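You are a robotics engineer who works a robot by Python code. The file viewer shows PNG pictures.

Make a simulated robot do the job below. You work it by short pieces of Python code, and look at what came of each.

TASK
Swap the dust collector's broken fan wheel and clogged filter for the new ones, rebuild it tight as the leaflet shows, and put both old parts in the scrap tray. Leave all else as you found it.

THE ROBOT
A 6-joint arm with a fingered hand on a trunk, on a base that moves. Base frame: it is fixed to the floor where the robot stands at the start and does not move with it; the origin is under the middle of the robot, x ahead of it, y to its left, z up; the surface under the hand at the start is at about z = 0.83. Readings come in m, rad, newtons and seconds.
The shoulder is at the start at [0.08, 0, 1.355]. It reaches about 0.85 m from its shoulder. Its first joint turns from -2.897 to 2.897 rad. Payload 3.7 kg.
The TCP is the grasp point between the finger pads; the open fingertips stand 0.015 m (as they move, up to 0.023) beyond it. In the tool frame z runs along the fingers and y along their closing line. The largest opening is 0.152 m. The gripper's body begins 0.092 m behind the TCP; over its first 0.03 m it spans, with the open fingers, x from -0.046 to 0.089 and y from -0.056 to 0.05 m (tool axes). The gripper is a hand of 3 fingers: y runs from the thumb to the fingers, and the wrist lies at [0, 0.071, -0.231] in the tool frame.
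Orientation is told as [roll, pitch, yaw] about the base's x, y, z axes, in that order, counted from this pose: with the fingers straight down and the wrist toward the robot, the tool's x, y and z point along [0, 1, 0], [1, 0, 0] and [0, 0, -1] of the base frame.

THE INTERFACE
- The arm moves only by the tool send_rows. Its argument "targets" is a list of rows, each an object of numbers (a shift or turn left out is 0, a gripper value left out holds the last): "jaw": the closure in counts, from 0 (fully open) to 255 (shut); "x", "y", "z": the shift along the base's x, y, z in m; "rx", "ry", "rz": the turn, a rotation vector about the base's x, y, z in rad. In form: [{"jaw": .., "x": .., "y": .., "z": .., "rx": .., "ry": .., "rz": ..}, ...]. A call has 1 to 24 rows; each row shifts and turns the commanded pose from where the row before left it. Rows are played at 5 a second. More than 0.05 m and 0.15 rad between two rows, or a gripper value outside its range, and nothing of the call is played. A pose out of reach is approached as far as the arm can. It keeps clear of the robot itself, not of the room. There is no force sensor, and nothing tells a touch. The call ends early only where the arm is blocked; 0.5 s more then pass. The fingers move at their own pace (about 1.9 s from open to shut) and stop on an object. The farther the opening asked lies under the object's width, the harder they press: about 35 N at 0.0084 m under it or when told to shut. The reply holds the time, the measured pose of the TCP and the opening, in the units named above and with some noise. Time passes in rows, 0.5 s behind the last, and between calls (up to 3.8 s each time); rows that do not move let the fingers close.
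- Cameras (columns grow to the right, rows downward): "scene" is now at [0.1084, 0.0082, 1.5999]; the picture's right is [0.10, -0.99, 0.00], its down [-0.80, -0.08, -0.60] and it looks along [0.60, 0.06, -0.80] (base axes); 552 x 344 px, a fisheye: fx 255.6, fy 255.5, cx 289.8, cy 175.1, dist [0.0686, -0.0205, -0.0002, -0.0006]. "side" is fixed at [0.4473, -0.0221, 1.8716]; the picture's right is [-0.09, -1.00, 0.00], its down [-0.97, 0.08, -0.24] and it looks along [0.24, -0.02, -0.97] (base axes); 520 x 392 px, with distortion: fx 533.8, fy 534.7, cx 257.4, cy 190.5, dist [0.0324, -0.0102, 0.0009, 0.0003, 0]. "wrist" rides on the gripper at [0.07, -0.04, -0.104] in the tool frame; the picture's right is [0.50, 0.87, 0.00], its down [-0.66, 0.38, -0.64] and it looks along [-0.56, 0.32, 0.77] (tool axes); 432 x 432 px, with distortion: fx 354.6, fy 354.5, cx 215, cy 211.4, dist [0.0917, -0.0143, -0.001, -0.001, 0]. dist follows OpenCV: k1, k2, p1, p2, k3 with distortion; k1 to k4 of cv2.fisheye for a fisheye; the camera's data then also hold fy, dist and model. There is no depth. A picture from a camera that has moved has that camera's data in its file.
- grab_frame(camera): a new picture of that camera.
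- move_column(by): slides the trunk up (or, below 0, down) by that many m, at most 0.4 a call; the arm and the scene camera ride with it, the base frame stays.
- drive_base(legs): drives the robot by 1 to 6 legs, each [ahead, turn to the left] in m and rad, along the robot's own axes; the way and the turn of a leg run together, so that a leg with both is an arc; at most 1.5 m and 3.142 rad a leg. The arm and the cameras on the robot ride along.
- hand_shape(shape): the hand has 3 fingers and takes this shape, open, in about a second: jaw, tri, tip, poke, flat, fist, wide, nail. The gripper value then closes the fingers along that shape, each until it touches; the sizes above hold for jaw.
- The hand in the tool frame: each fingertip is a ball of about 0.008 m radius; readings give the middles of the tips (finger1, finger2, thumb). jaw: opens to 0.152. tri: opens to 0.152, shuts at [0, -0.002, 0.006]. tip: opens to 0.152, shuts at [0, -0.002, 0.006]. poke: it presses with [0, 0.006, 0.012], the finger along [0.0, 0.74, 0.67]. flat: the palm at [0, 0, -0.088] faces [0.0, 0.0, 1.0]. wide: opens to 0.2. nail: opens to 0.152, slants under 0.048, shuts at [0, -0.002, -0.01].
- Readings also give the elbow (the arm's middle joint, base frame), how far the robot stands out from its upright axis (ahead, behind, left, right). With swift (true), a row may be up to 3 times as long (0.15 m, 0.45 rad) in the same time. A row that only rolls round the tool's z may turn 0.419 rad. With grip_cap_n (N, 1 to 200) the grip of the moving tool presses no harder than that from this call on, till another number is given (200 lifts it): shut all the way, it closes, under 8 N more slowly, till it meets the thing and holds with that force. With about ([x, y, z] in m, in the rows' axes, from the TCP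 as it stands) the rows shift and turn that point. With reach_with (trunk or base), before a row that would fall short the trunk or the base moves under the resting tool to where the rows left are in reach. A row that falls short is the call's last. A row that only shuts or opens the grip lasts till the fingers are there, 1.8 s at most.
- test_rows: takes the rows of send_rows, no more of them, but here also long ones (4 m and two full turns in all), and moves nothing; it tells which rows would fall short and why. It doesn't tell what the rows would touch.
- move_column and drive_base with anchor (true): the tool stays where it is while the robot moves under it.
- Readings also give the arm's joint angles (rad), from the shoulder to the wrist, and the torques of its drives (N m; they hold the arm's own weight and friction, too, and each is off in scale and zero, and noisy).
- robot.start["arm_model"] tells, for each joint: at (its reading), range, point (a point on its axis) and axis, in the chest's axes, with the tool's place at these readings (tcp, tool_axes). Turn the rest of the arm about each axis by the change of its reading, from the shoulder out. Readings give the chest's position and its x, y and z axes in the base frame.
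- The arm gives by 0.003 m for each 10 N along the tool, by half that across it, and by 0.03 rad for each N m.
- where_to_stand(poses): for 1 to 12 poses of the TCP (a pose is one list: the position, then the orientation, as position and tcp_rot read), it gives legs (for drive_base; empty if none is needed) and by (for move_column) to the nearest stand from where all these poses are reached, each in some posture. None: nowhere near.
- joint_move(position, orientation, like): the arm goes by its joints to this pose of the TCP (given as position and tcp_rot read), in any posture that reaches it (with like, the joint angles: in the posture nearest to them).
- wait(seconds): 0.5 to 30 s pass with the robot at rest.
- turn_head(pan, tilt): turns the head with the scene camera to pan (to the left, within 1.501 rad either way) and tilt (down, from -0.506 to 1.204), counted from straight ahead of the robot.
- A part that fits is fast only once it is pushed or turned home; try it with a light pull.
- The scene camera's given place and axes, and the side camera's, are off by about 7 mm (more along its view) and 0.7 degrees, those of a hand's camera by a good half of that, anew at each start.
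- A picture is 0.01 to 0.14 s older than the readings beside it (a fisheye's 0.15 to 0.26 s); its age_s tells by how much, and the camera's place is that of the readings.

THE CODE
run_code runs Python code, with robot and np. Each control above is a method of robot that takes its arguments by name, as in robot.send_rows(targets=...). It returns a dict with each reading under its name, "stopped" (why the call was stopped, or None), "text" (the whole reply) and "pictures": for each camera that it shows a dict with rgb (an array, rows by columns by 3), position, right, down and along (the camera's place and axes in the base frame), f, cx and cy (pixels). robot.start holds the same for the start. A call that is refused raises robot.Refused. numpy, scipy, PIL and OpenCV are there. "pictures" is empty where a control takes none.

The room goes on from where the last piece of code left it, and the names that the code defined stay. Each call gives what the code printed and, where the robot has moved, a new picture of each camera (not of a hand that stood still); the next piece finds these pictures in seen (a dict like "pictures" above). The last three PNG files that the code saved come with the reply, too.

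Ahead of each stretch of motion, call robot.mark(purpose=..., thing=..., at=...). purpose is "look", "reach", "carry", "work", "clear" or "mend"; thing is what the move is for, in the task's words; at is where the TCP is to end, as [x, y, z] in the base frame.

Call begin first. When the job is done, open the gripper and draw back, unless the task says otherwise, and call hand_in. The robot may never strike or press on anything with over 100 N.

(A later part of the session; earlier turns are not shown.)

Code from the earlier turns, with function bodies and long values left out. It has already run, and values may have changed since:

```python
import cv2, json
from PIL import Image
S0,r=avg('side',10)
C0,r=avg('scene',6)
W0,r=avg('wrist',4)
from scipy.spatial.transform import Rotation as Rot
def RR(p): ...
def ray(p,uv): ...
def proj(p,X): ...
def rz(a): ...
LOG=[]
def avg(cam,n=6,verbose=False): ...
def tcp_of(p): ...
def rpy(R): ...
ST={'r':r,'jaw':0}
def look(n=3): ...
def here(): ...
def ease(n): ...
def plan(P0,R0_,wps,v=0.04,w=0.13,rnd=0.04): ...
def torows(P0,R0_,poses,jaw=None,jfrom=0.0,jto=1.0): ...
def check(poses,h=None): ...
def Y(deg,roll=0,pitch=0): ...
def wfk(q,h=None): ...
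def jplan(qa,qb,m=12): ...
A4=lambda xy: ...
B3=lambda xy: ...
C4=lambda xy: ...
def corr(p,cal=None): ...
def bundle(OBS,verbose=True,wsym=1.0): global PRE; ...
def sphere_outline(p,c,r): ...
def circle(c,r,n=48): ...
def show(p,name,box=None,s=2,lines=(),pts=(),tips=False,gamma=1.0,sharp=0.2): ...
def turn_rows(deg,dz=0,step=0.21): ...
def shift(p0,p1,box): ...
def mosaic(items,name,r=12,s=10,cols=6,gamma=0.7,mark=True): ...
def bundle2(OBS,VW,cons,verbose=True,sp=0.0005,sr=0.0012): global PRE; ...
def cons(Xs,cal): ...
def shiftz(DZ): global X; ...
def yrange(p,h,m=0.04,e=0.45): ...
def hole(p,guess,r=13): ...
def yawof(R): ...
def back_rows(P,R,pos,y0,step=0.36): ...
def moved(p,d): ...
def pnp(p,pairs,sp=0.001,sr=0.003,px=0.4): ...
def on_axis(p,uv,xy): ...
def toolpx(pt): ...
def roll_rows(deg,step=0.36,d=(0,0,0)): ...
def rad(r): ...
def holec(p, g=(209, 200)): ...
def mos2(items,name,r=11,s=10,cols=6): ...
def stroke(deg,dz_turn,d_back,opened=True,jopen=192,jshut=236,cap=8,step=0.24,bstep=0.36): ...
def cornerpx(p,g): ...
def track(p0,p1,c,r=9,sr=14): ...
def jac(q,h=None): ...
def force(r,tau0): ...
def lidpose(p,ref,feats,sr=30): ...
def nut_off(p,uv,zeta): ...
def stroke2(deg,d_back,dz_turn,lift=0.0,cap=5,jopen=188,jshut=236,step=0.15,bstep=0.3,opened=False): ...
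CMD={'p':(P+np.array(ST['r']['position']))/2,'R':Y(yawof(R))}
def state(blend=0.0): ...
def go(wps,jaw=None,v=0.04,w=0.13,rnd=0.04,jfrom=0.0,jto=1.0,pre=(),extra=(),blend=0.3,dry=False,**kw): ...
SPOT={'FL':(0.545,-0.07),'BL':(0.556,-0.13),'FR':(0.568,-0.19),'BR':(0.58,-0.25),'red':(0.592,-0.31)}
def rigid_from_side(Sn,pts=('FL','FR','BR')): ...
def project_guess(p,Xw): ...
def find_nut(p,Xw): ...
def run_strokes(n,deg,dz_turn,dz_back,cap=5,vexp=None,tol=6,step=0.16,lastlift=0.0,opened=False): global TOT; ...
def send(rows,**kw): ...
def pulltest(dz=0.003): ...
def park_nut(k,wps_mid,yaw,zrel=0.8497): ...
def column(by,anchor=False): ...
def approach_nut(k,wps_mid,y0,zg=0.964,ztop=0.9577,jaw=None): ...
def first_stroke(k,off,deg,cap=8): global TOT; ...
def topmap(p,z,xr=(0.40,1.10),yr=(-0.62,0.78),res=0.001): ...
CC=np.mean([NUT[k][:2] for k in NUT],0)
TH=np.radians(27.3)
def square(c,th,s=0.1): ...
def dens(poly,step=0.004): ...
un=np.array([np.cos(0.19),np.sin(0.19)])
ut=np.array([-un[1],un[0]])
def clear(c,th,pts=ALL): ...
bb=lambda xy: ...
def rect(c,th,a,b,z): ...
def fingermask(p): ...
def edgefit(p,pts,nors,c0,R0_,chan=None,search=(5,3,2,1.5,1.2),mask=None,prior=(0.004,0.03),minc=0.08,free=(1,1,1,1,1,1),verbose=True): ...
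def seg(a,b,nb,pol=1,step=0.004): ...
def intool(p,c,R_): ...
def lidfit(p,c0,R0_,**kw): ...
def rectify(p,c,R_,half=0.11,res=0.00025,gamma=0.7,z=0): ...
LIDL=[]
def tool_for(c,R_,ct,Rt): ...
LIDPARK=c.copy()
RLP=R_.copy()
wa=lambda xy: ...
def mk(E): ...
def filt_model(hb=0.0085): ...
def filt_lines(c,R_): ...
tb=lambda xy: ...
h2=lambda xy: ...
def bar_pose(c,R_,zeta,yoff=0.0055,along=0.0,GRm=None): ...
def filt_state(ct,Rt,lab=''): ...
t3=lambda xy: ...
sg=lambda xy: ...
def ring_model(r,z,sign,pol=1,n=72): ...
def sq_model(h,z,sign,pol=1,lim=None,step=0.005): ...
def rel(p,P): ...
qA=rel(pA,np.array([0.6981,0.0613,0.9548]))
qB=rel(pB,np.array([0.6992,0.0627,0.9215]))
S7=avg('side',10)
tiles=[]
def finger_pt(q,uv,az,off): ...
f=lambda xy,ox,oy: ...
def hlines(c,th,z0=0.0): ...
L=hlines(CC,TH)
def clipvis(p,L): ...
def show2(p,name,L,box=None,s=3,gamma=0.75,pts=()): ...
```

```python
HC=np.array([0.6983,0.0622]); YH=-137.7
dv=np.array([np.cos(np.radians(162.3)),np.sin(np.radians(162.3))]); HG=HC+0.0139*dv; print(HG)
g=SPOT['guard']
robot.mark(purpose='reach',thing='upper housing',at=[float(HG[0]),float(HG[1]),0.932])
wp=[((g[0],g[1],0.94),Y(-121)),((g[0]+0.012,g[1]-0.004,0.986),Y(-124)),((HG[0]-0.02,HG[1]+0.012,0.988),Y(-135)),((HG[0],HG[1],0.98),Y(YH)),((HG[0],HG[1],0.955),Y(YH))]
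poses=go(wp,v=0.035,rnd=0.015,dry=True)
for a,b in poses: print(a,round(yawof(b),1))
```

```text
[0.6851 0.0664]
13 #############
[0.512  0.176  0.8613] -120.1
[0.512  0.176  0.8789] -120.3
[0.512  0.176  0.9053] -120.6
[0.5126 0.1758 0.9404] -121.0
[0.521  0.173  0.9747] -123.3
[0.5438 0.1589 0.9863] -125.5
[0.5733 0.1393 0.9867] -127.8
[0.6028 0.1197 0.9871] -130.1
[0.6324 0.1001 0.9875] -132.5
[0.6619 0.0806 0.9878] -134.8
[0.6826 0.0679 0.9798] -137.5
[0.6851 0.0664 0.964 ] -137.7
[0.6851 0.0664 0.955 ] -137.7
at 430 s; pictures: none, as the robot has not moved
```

```python
go(wp,v=0.035,rnd=0.015,jaw=46,jfrom=0.32,jto=0.85,blend=0.3)
p=look(4); WHh=p; print(rad(ST['r']))
def hl(c,R_):
    z=lambda v:v-0.9405
    L=[rect((0,0),0,0.1,0.1,0),rect((0,0),0,0.0715,0.0715,z(0.926)),rect((0,0),0,0.0745,0.0745,z(0.926)),rect((0,0),0,0.064,0.064,z(0.9142)),rect((0,0),0,0.064,0.064,z(0.899)),rect((0,0),0,0.097,0.097,0),rect((0,0),0,0.0715,0.0715,z(0.9142)),circle((0,0,z(0.899)),0.0505)]
    return [np.array(c)+l@R_.T for l in L]
show2(p,'a.png',hl((HC[0],HC[1],0.9405),rz(TH)),s=3);
```

```text
t 433.4 cmd [0.6851 0.0664 0.955 ] yaw -137.7 err mm [-0.1  0.6 -0.2] deg [ 0.1 -0.   0.1] gap 0.1208 h 1.3634 q [0.314, 0.347, 0.0, 1.874, 0.485, -1.679, 2.529]
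(array([0.0698, 0.0689, 0.0705]), array([0.0064, 0.0062, 0.006 ]))
at 433 s; pictures: scene, wrist, side, a.png
```

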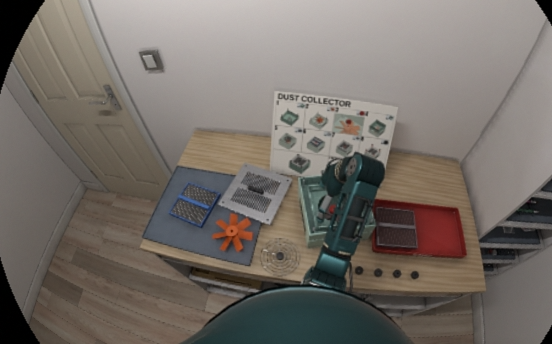

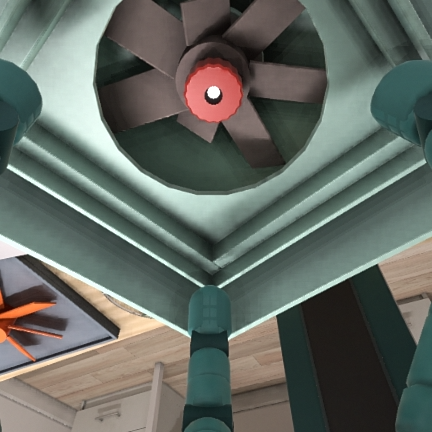

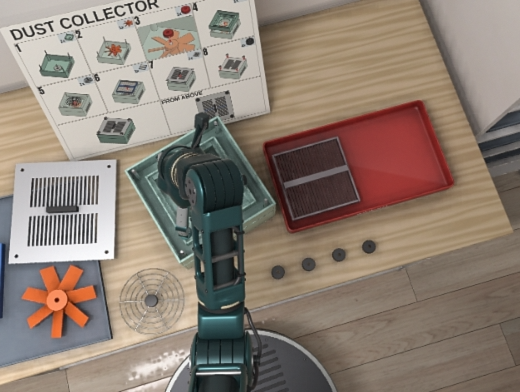

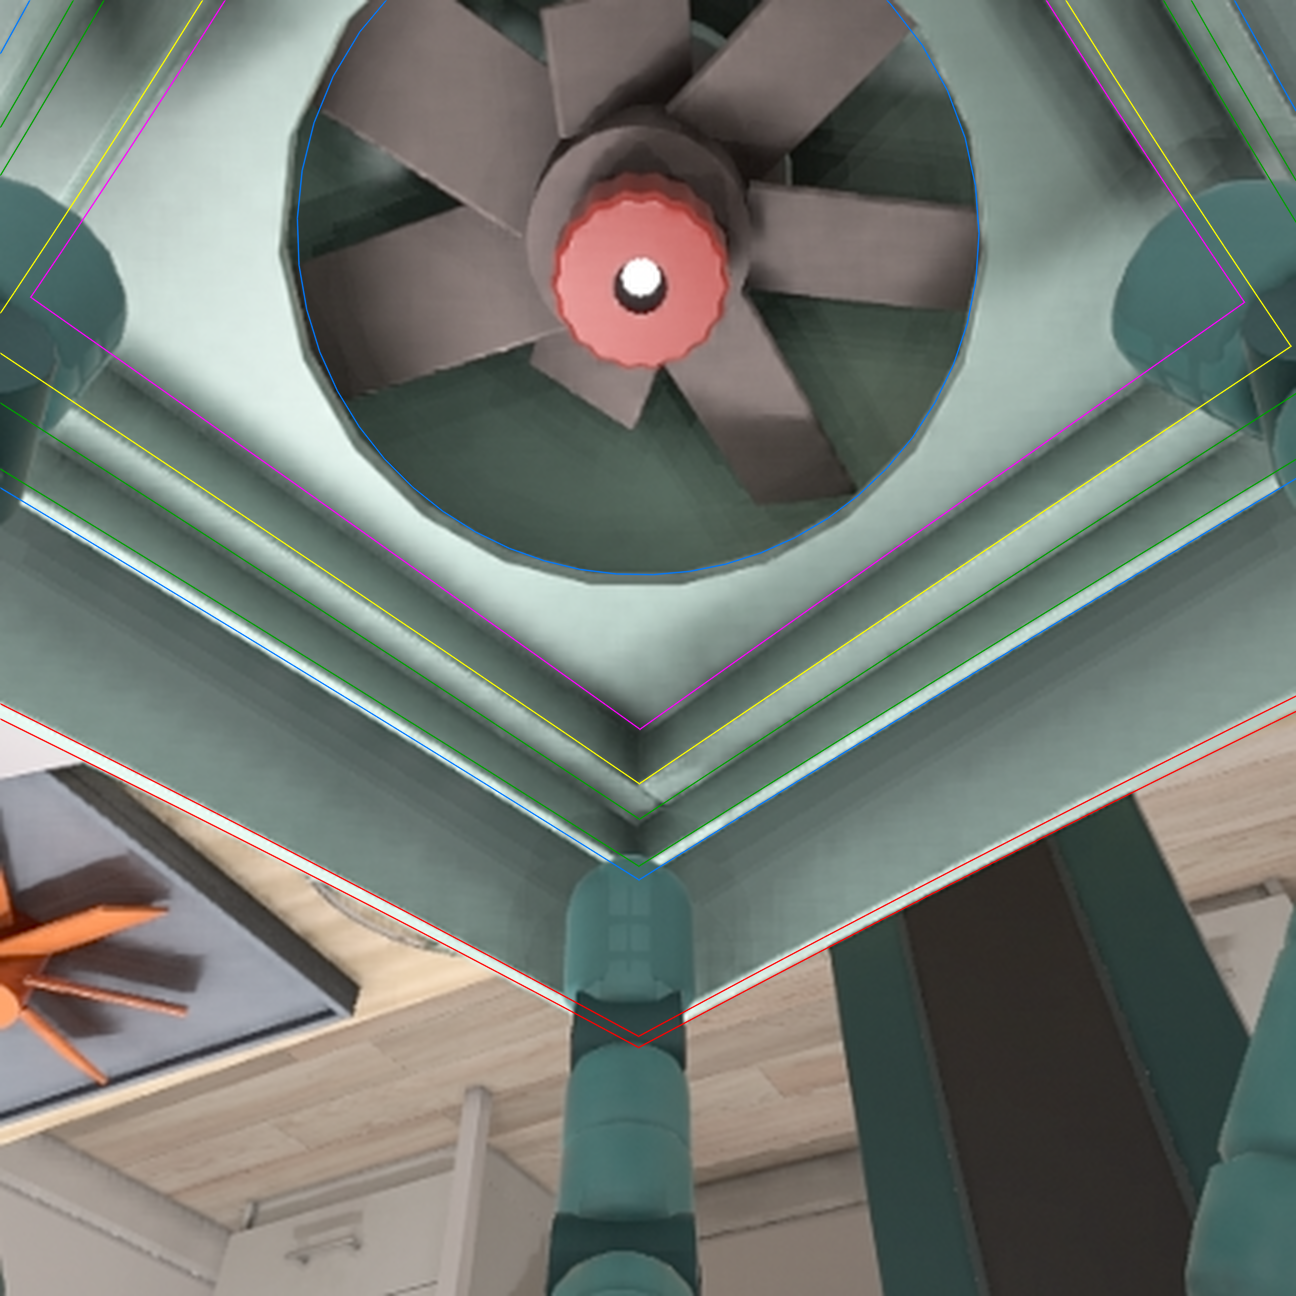

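```python
tau0=np.array(ST['r']['joint torques'])
go([((CMD['p'][0]-0.0004,CMD['p'][1]-0.0014,0.9322),Y(YH))],v=0.012,blend=0,grip_cap_n=20)
pa=look(3); print(rad(ST['r']),force(ST['r'],tau0)[0]); tau1=np.array(ST['r']['joint torques'])
robot.mark(purpose='work',thing='upper housing: spread the fingers in its pocket',at=[float(x) for x in CMD['p']])
r=send([dict(jaw=32),dict(jaw=22)]); state(); pb=look(3); print(rad(r),force(r,tau1)[0])
im=np.hstack([show2(q,None,[],s=2) for q in (pa,pb)]); Image.fromarray(im).save('a.png')
print([np.round(track(pa,pb,c,r=12)[0]-c,2) for c in [(213,125),(120,220),(310,220),(140,330),(290,330)]])
```

```text
t 434.2 cmd [0.6847 0.0652 0.9322] yaw -137.7 err mm [-0.7 -0.3 -0.2] deg [0.14 0.01 0.08] gap 0.1225 h 1.3634 q [0.318, 0.316, 0.0, 1.827, 0.485, -1.613, 2.491]
(array([0.0698, 0.0689, 0.0705]), array([0.0064, 0.0062, 0.006 ])) [ 0.708   0.2803 -0.9055]
t 435.9 cmd [0.6847 0.0652 0.9322] yaw -137.7 err mm [-0.1  0.4  1. ] deg [ 0.27 -0.08 -0.01] gap 0.1367 h 1.3634 q [0.319, 0.319, 0.0, 1.827, 0.487, -1.614, 2.492]
(array([0.0743, 0.0741, 0.075 ]), array([0.0068, 0.0077, 0.0072])) [-0.4643 -0.8466 -2.6076]
[array([1.01, 0.36]), array([12.79,  7.07]), array([-6.95,  6.01]), array([-13.05,  -7.05]), array([ 1.78, -0.21])]
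at 436 s; pictures: scene, wrist, side, a.png
```

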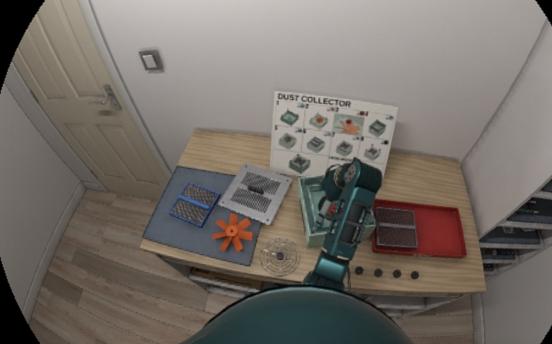

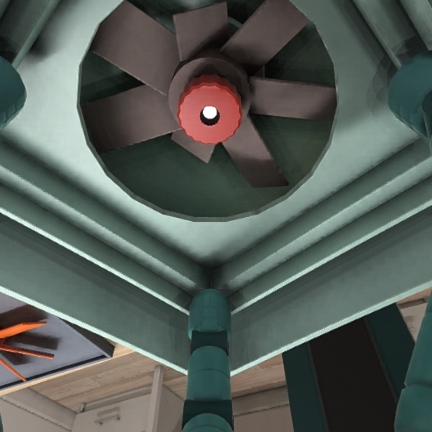

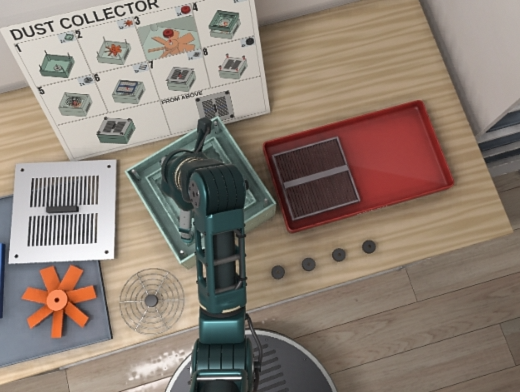

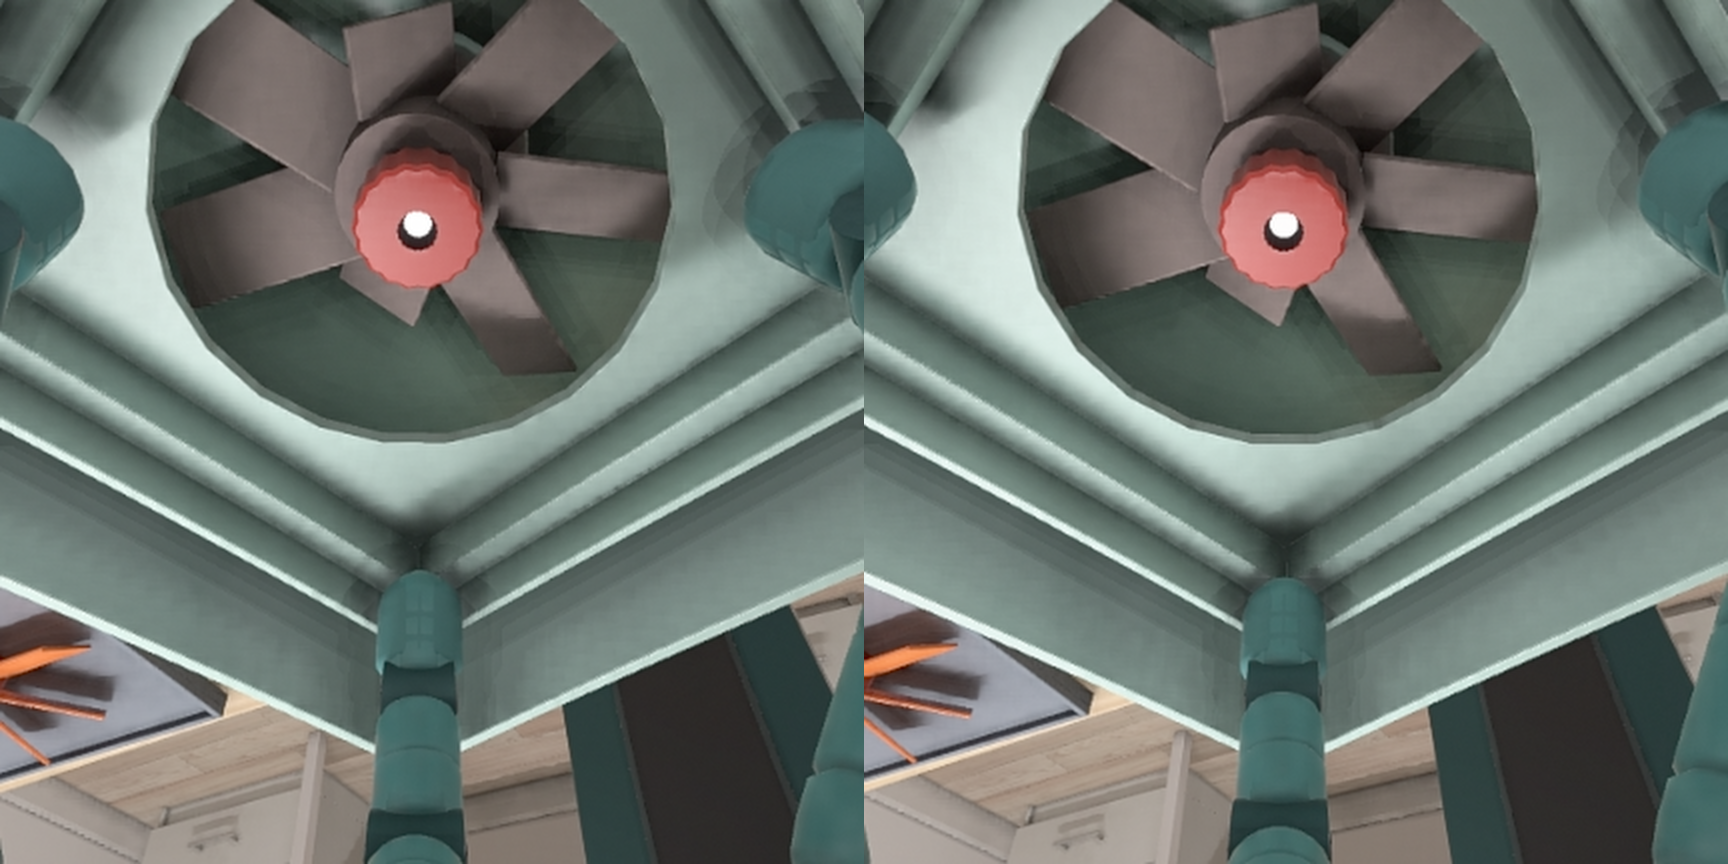

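```python
r=send([dict(jaw=6)]); print(rad(r),r['finger_gap'],force(r,tau1)[0]); pb=look(3); tau2=np.array(r['joint torques']); HGRIP=dict(cmd=CMD['p'].copy(),R=CMD['R'].copy(),view=pb,side=avg('side',8),q=r['joint angles'])
robot.mark(purpose='carry',thing='upper housing: lift off the studs',at=[float(CMD['p'][0]),float(CMD['p'][1]),1.003])
r=send([dict(z=0.001),dict(z=0.002),dict(z=0.002),dict(z=0.001)]); state(); pc_=look(3); print(rad(r),force(r,tau2)[0])
im=np.hstack([show2(q,None,[],s=2) for q in (pb,pc_)]); Image.fromarray(im).save('a.png')
```

```text
(array([0.0754, 0.0741, 0.0746]), array([0.0093, 0.0077, 0.0079])) 0.142 [-0.8722 -0.2508 -2.3613]
t 439.6 cmd [0.6847 0.0652 0.9382] yaw -137.7 err mm [-1.5  0.  -1.1] deg [0.11 0.05 0.06] gap 0.1399 h 1.3631 q [0.319, 0.323, 0.0, 1.84, 0.485, -1.63, 2.499]
(array([0.0745, 0.0741, 0.075 ]), array([0.008 , 0.0077, 0.0067])) [-0.21    0.3774  6.798 ]
at 442 s; pictures: scene, wrist, side, a.png
```

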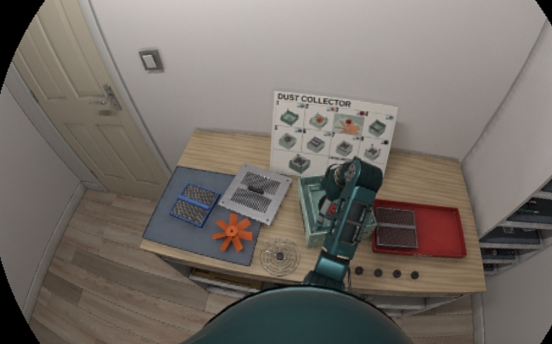

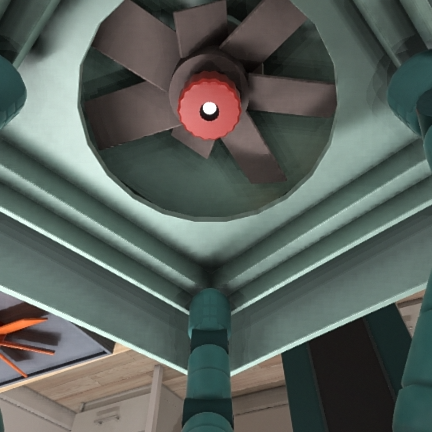

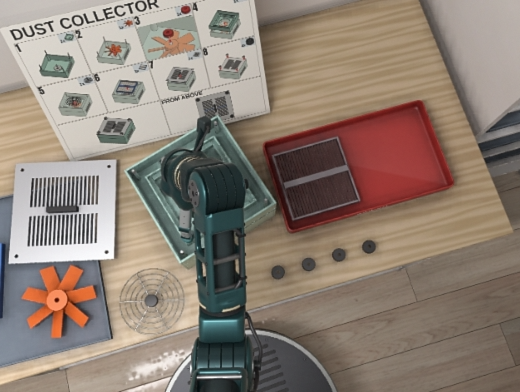

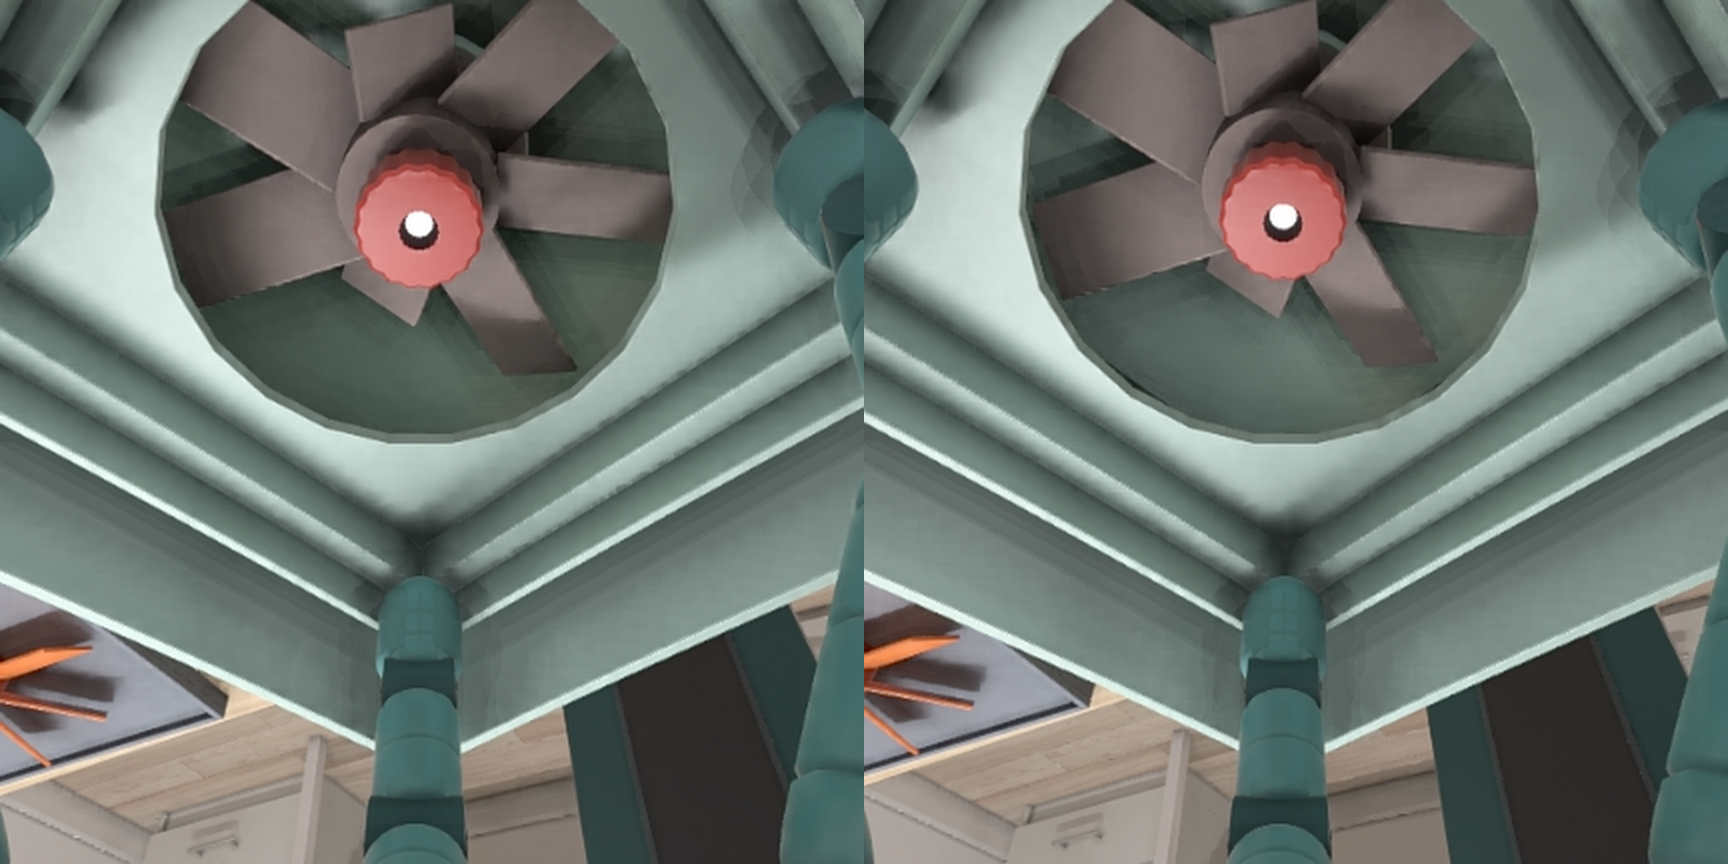

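```python
def far_edges(h,z,sign,pol=1):
    # the two walls that meet at the front-left corner (-x and +y in the housing's axes)
    l=min(h,0.1)-0.002
    return seg((-h,-l,z),(-h,l,z),(-sign,0,0),pol,0.003)+seg((-l,h,z),(l,h,z),(0,sign,0),pol,0.003)
zz=lambda v:v-0.9405
HE=mk(far_edges(0.097,0,1)+far_edges(0.0715,zz(0.926),1)+far_edges(0.0745,zz(0.926),-1)+far_edges(0.064,zz(0.9142),1)+far_edges(0.0715,zz(0.9142),-1)+far_edges(0.064,zz(0.899),-1)+ring_model(0.0518,zz(0.899),1,1,144))
HM=np.zeros((432,432),bool); HM[278:,183:237]=True; HM[:135,:34]=True; HM[:160,380:]=True; HM[290:,388:]=True
def hfit(p,ct=None,Rt=None,**kw):
    if ct is None: c0,R0_=np.array([HC[0],HC[1],0.9405]),rz(TH)
    else: c0,R0_=p['P']+p['R']@ct,p['R']@Rt
    c,R_=edgefit(p,*HE,c0,R0_,mask=HM,search=(3,2,1.5,1.2),verbose=False,minc=0.06,**kw)
    a,b=intool(p,c,R_); return a,b,c,R_
ct0,Rt0,c_,R__=hfit(pb); print(c_,Rot.from_matrix(R__).as_euler('xyz',degrees=True))
def hrep(q,ct=None,Rt=None):
    a,b,c,R_=hfit(q,ct0 if ct is None else ct,Rt0 if Rt is None else Rt); print('in tool mm',((a-ct0)*1000).round(2),'deg',np.degrees(Rot.from_matrix(b@Rt0.T).as_rotvec()).round(2),'| world',c,Rot.from_matrix(R_).as_euler('xyz',degrees=True).round(2)); return a,b,c,R_
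for q in (pa,pb,pc_): hrep(q)
for i in range(3): hrep(look(4))
print(robot.grab_frame(camera='wrist')['t'])
show2(pb,'a.png',hl(c_,R__),s=3);
```

```text
[0.6966 0.0642 0.9389] [-1.1692  0.5636 28.1525]
in tool mm [ 0.83  1.29 -0.77] deg [ 1.54 -0.44  1.32] | world [0.6956 0.0631 0.9391] [-0.13 -0.62 26.98]
in tool mm [-0.06  0.1   0.06] deg [ 0.04 -0.02  0.03] | world [0.6965 0.0642 0.9388] [-1.14  0.53 28.13]
in tool mm [-0.12  0.13 -0.04] deg [-0.04  0.15  0.11] | world [0.6953 0.0639 0.943 ] [-1.05  0.85 28.19]
in tool mm [-0.13  0.05 -0.1 ] deg [-0.05  0.14  0.02] | world [0.6953 0.0639 0.943 ] [-1.04  0.87 28.29]
in tool mm [-0.08  0.02 -0.08] deg [-0.13  0.17  0.03] | world [0.6953 0.0639 0.943 ] [-1.1   0.94 28.28]
in tool mm [-0.09  0.07 -0.08] deg [-0.07  0.14  0.08] | world [0.6953 0.0639 0.943 ] [-1.04  0.88 28.23]
Traceback (most recent call last):
  File "code105", line 18, in <module>
    print(robot.grab_frame(camera='wrist')['t'])
          ~~~~~~~~~~~~~~~~~~~~~~~~~~~~~~~~^^^^^
KeyError: 't'
at 450 s; pictures: none, as the robot has not moved
```

```python
go([((CMD['p'][0]+0.0005,CMD['p'][1],1.004),Y(YH))],v=0.010,blend=0)
pd=look(4); print(rad(ST['r']),force(ST['r'],tau2)[0]); hrep(pd); SH1=avg('side',8)
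show2(pd,'a.png',[],s=2.5); show2(SH1,'side.png',[],box=(0,60,300,340),s=4);
```

```text
t 453.9 cmd [0.6852 0.0652 1.004 ] yaw -137.7 err mm [-0.3  0.9 -1.3] deg [0.19 0.01 0.06] gap 0.14 h 1.3631 q [0.318, 0.429, 0.0, 1.953, 0.501, -1.824, 2.604]
(array([0.0756, 0.0741, 0.075 ]), array([0.0082, 0.0077, 0.0086])) [0.215  0.0851 7.1796]
in tool mm [ 0.23 -0.51 -0.47] deg [-0.36  0.24 -0.18] | world [0.6969 0.0654 1.0089] [-1.11  1.01 28.5 ]
at 460 s; pictures: scene, wrist, side, a.png, side.png
```

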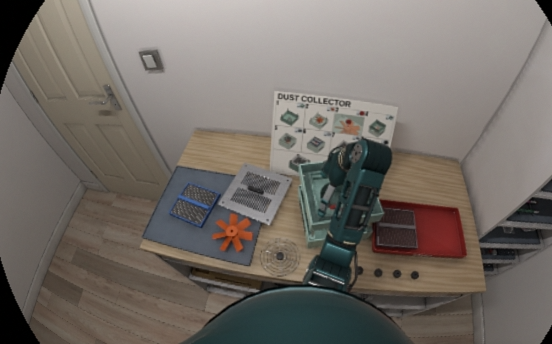

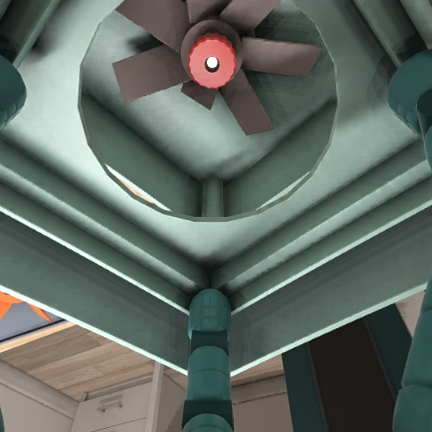

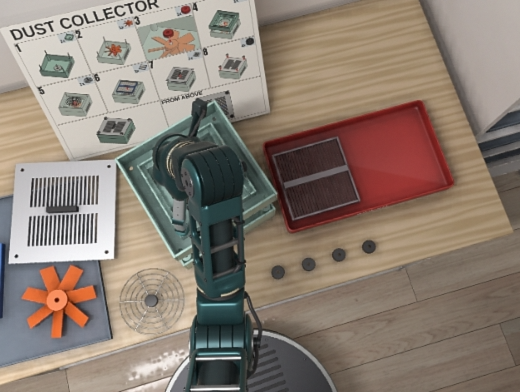

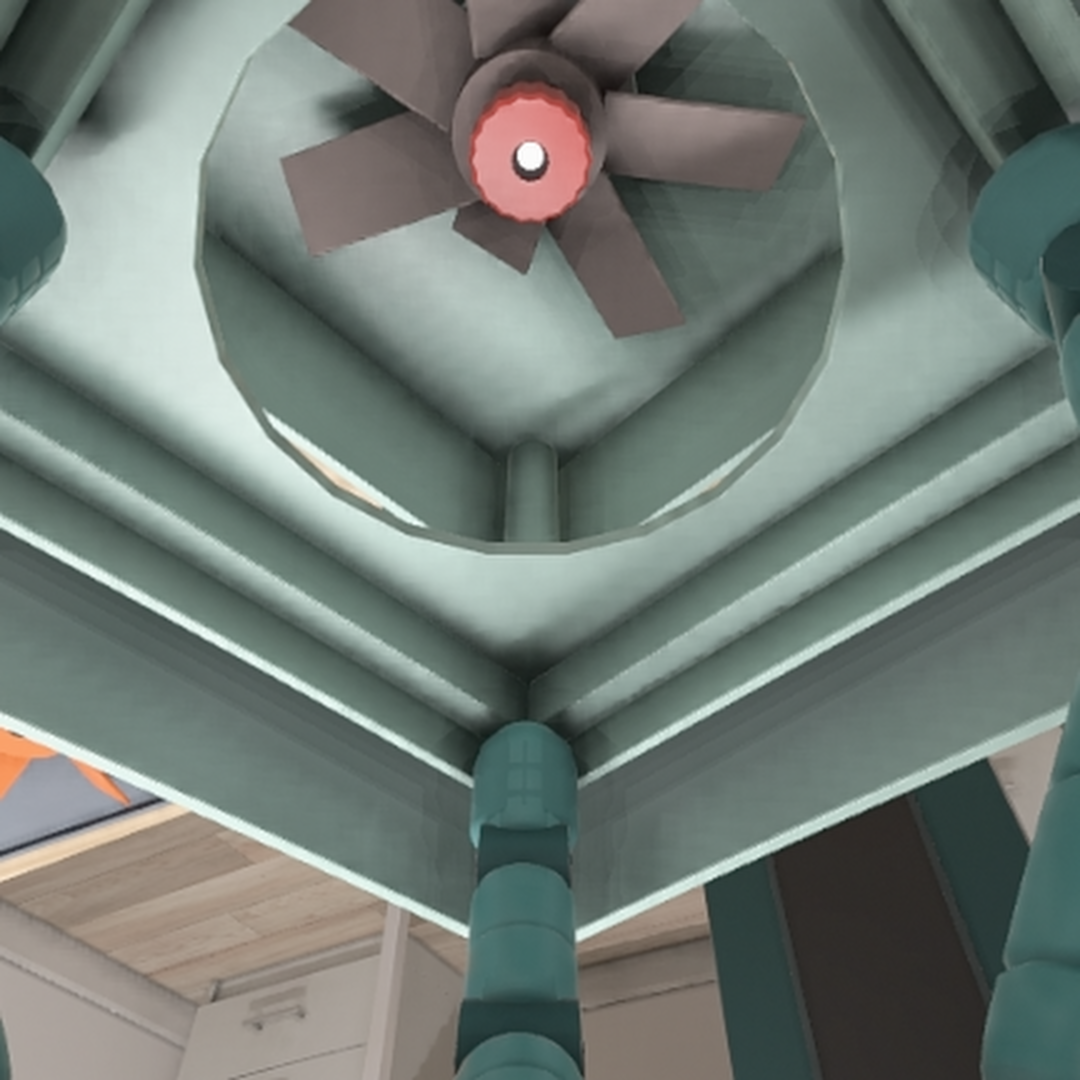

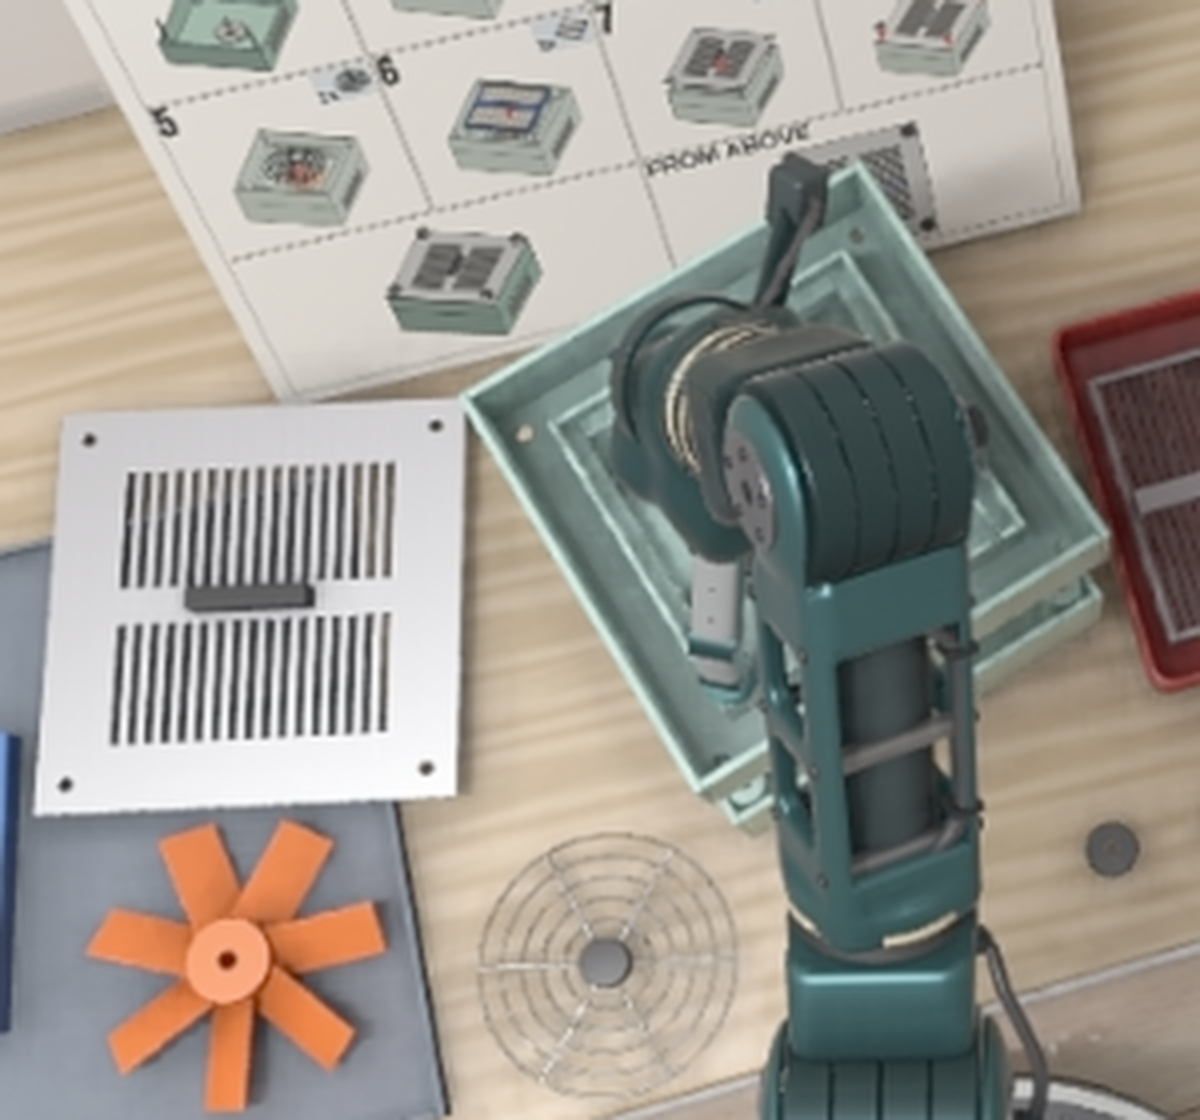

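```python
off=HGRIP['cmd'][:2]-HC
def hpose(c,dy,z): return ((*(np.array(c[:2])+rz(np.radians(dy))[:2,:2]@off),z),Y(YH+dy))
LP=np.array(LIDPARK[:2]); print(LIDPARK, Rot.from_matrix(RLP).as_euler('xyz',degrees=True))
wp=[hpose(HC+0.88*(LP-HC)+[-0.004,0],56,1.004),hpose(LP,60.2,0.985),hpose(LP,60.2,0.90)]
poses=go(wp,v=0.022,w=0.09,rnd=0.015,dry=True)
for a,b in poses:
    c=a[:2]-rz(np.radians(yawof(b)-YH))[:2,:2]@off; q=rect(c,TH+np.radians(yawof(b)-YH),0.1,0.1,a[2]-0.038)
    dl=np.min(0.851+(q[:,2]-0.831)*np.tan(np.radians(25))-q[:,:2]@un[:2]+np.where(q[:,:2]@ut[:2]>0.171+0.005,1,0))
    print(a,round(yawof(b),1),'leaflet %.3f'%dl,'min y %.3f'%q[:,1].min())
```

```text
[0.7004 0.3389 0.8453] [-0.0984 -0.0643 87.5215]
20 ####################
[0.6852 0.0703 1.004 ] -136.5 leaflet 0.089 min y -0.068
[0.6852 0.0806 1.004 ] -134.0 leaflet 0.084 min y -0.059
[0.6853 0.0959 1.004 ] -130.2 leaflet 0.078 min y -0.044
[0.6854 0.1165 1.004 ] -125.3 leaflet 0.069 min y -0.024
[0.6854 0.137  1.004 ] -120.3 leaflet 0.062 min y -0.003
[0.6855 0.1575 1.004 ] -115.3 leaflet 0.056 min y 0.019
[0.6856 0.1781 1.004 ] -110.3 leaflet 0.052 min y 0.042
[0.6857 0.1986 1.004 ] -105.3 leaflet 0.048 min y 0.067
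[0.6857 0.2191 1.004 ] -100.4 leaflet 0.046 min y 0.092
[0.6858 0.2396 1.004 ] -95.4 leaflet 0.045 min y 0.118
[0.6859 0.2602 1.004 ] -90.4 leaflet 0.049 min y 0.145
[0.686  0.2807 1.004 ] -85.4 leaflet 0.059 min y 0.173
[0.6868 0.3007 1.0012] -81.1 leaflet 0.064 min y 0.200
[0.6896 0.3191 0.9905] -78.7 leaflet 0.061 min y 0.223
[0.691  0.3285 0.9745] -77.5 leaflet 0.052 min y 0.235
[0.691  0.3285 0.9532] -77.5 leaflet 0.042 min y 0.235
[0.691  0.3285 0.9319] -77.5 leaflet 0.032 min y 0.235
[0.691  0.3285 0.916 ] -77.5 leaflet 0.025 min y 0.235
[0.691  0.3285 0.9053] -77.5 leaflet 0.020 min y 0.235
[0.691  0.3285 0.9   ] -77.5 leaflet 0.018 min y 0.235
at 460 s; pictures: none, as the robot has not moved
```

```python
HUP=dict(cmd=CMD['p'].copy(),R=CMD['R'].copy(),view=pd,side=SH1,q=ST['r']['joint angles'])
robot.mark(purpose='carry',thing='upper housing, onto the parked lid',at=[0.691,0.3285,0.883])
go(wp,v=0.022,w=0.09,rnd=0.015,blend=0)
pe=look(4); print(rad(ST['r'])); a,b,c,R_=hrep(pe); SH2=avg('side',8)
show2(pe,'a.png',[np.array(LIDPARK)+l@RLP.T for l in LIDL],s=2.5); show2(SH2,'side.png',[],box=(0,100,300,360),s=4.5);
```

```text
t 465.5 cmd [0.6911 0.3285 0.9   ] yaw -77.5 err mm [ 0.1 -0.1 -1.9] deg [-0.24  0.21 -0.33] gap 0.1397 h 1.3631 q [-0.197, 0.665, 0.0, 1.091, 0.672, -1.567, 1.871]
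(array([0.0756, 0.0741, 0.0748]), array([0.0082, 0.0077, 0.0075]))
in tool mm [ 0.06 -0.21  0.09] deg [-0.51  0.01 -0.23] | world [0.698  0.3385 0.9043] [-0.87  1.52 88.29]
at 472 s; pictures: scene, wrist, side, a.png, side.png
```

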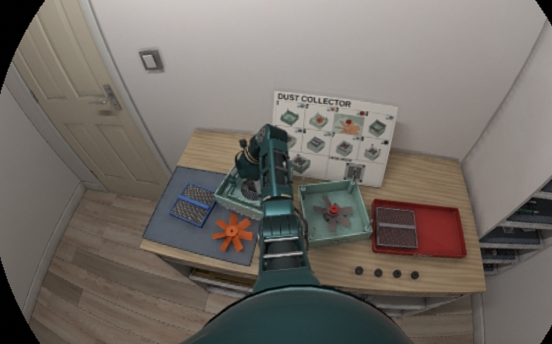

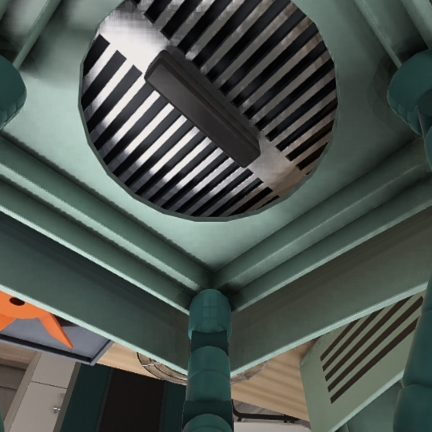

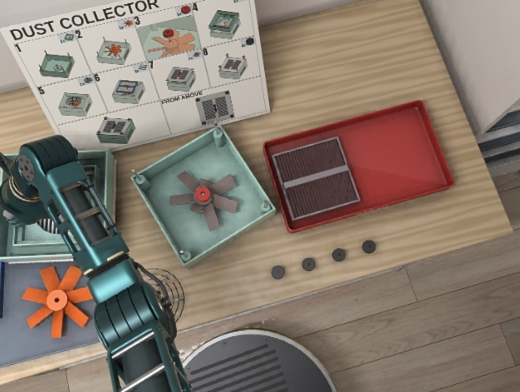

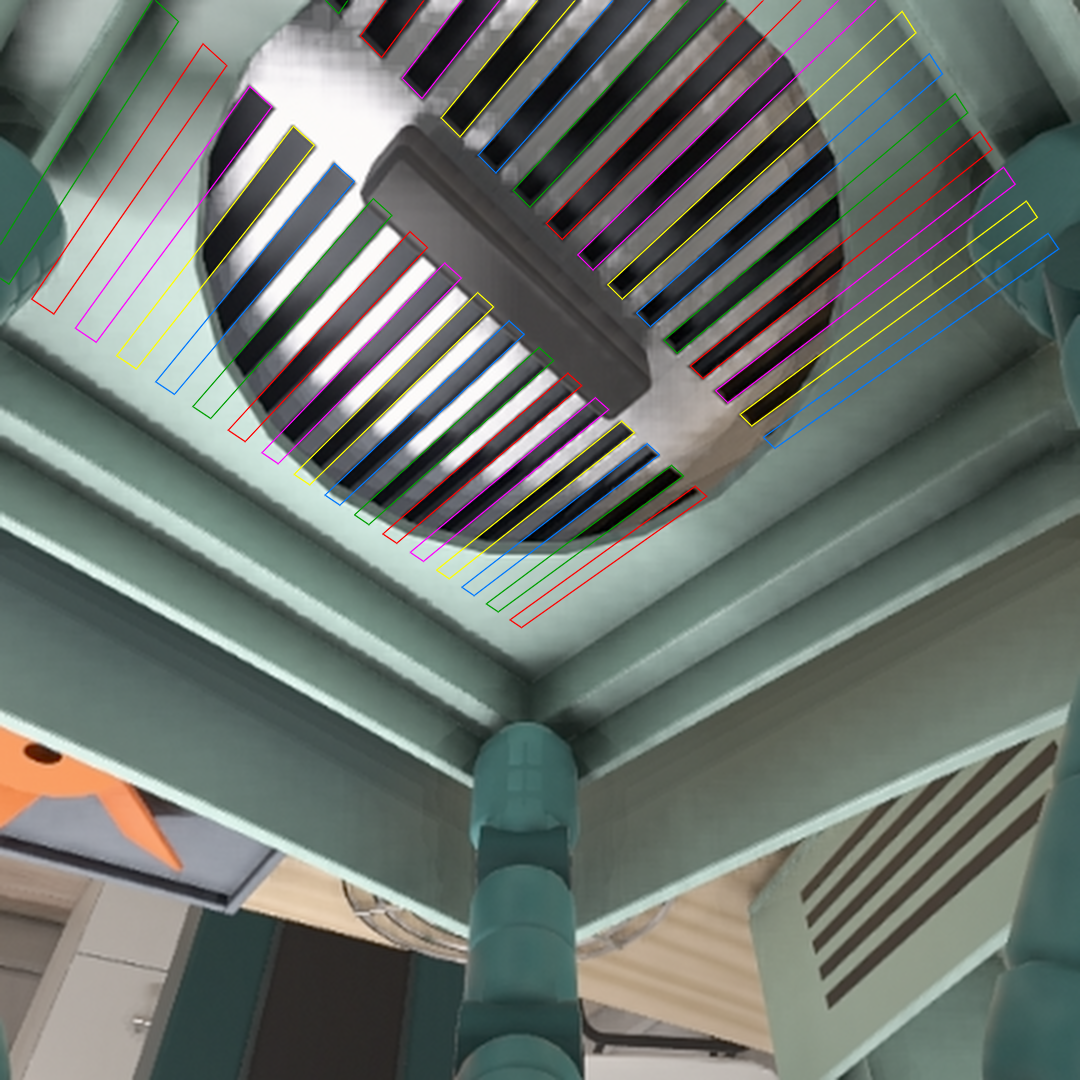

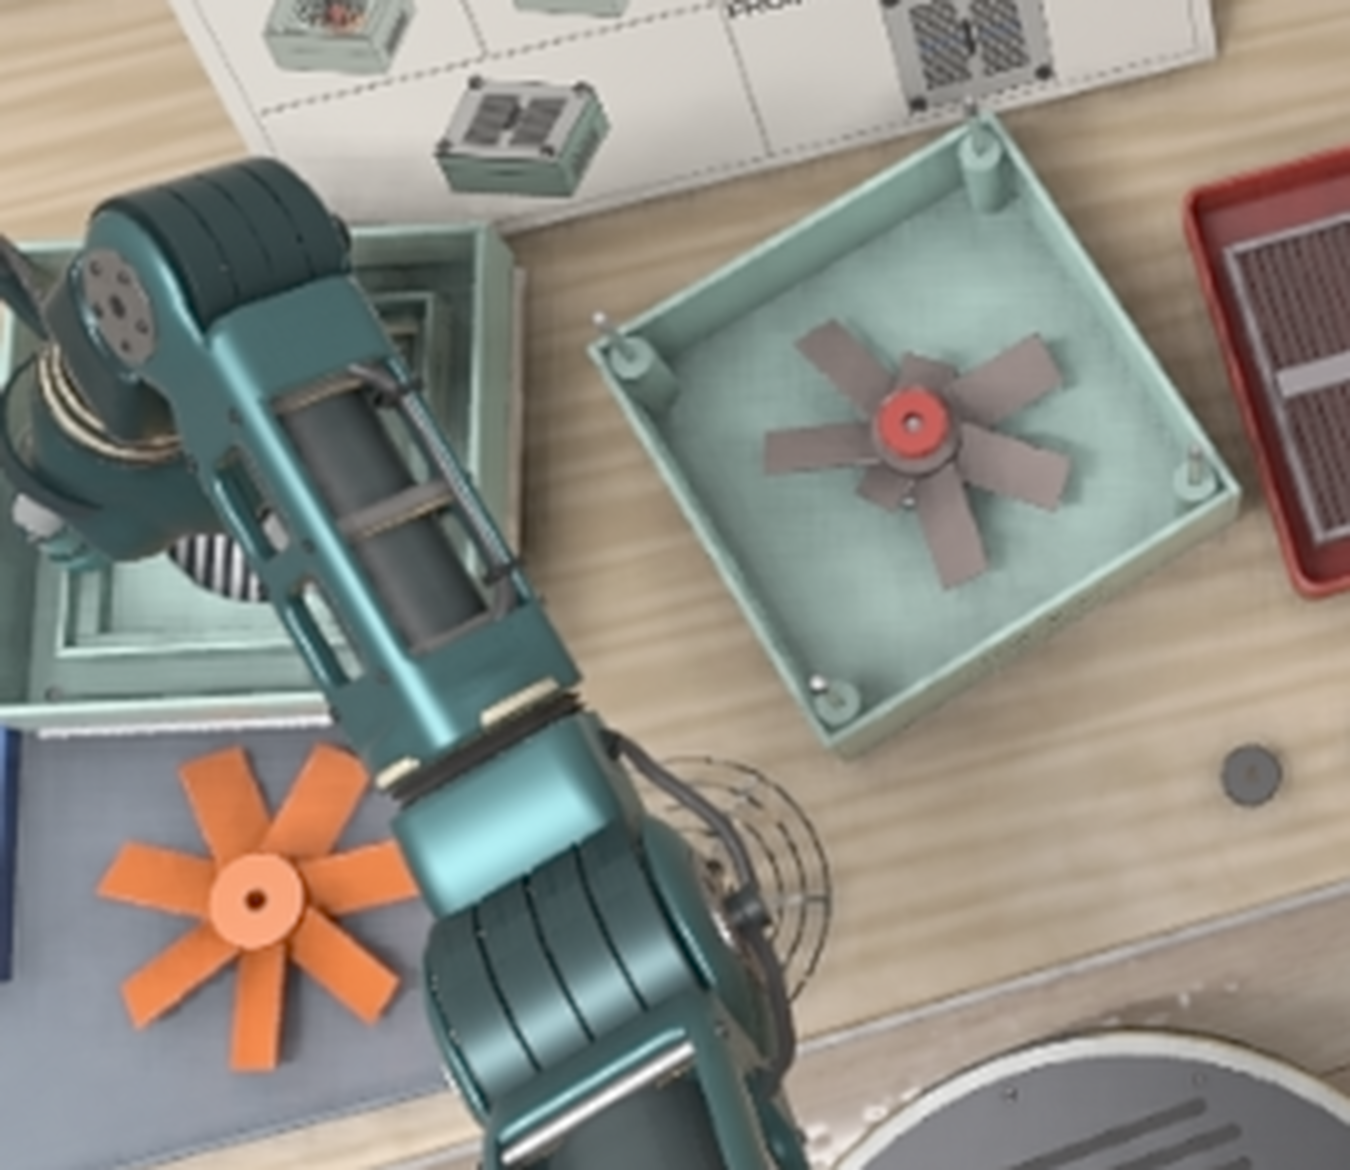

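```python
r=send([dict(z=-0.003),dict(z=-0.005),dict(z=-0.004),dict(z=-0.002)]); tauA=np.array(r['joint torques']); state()
r=send([dict(z=-0.002),dict(z=-0.0015),dict(z=-0.001)]); state(); print(force(r,tauA)[0],rad(r)); pf=look(3); hrep(pf)
show2(pf,'a.png',[np.array(LIDPARK)+l@RLP.T for l in LIDL],s=2.5);
```

```text
t 475.2 cmd [0.6911 0.3285 0.886 ] yaw -77.5 err mm [ 0.5  0.2 -0.6] deg [-0.27  0.16 -0.28] gap 0.1395 h 1.3631 q [-0.199, 0.665, 0.0, 1.037, 0.672, -1.525, 1.84]
t 476.9 cmd [0.6911 0.3285 0.8815] yaw -77.5 err mm [ 1.2 -0.4  0.1] deg [ 0.35 -0.04  0.01] gap 0.1395 h 1.3631 q [-0.194, 0.663, 0.0, 1.028, 0.682, -1.518, 1.819]
[-0.7084 -1.3158 -3.8759] (array([0.0756, 0.0741, 0.0748]), array([0.0082, 0.0077, 0.0075]))
in tool mm [ 0.34 -0.45 -0.15] deg [-0.58  0.11 -0.29] | world [0.6981 0.3383 0.888 ] [-1.23  0.9  88.76]
at 479 s; pictures: scene, wrist, side, a.png
```

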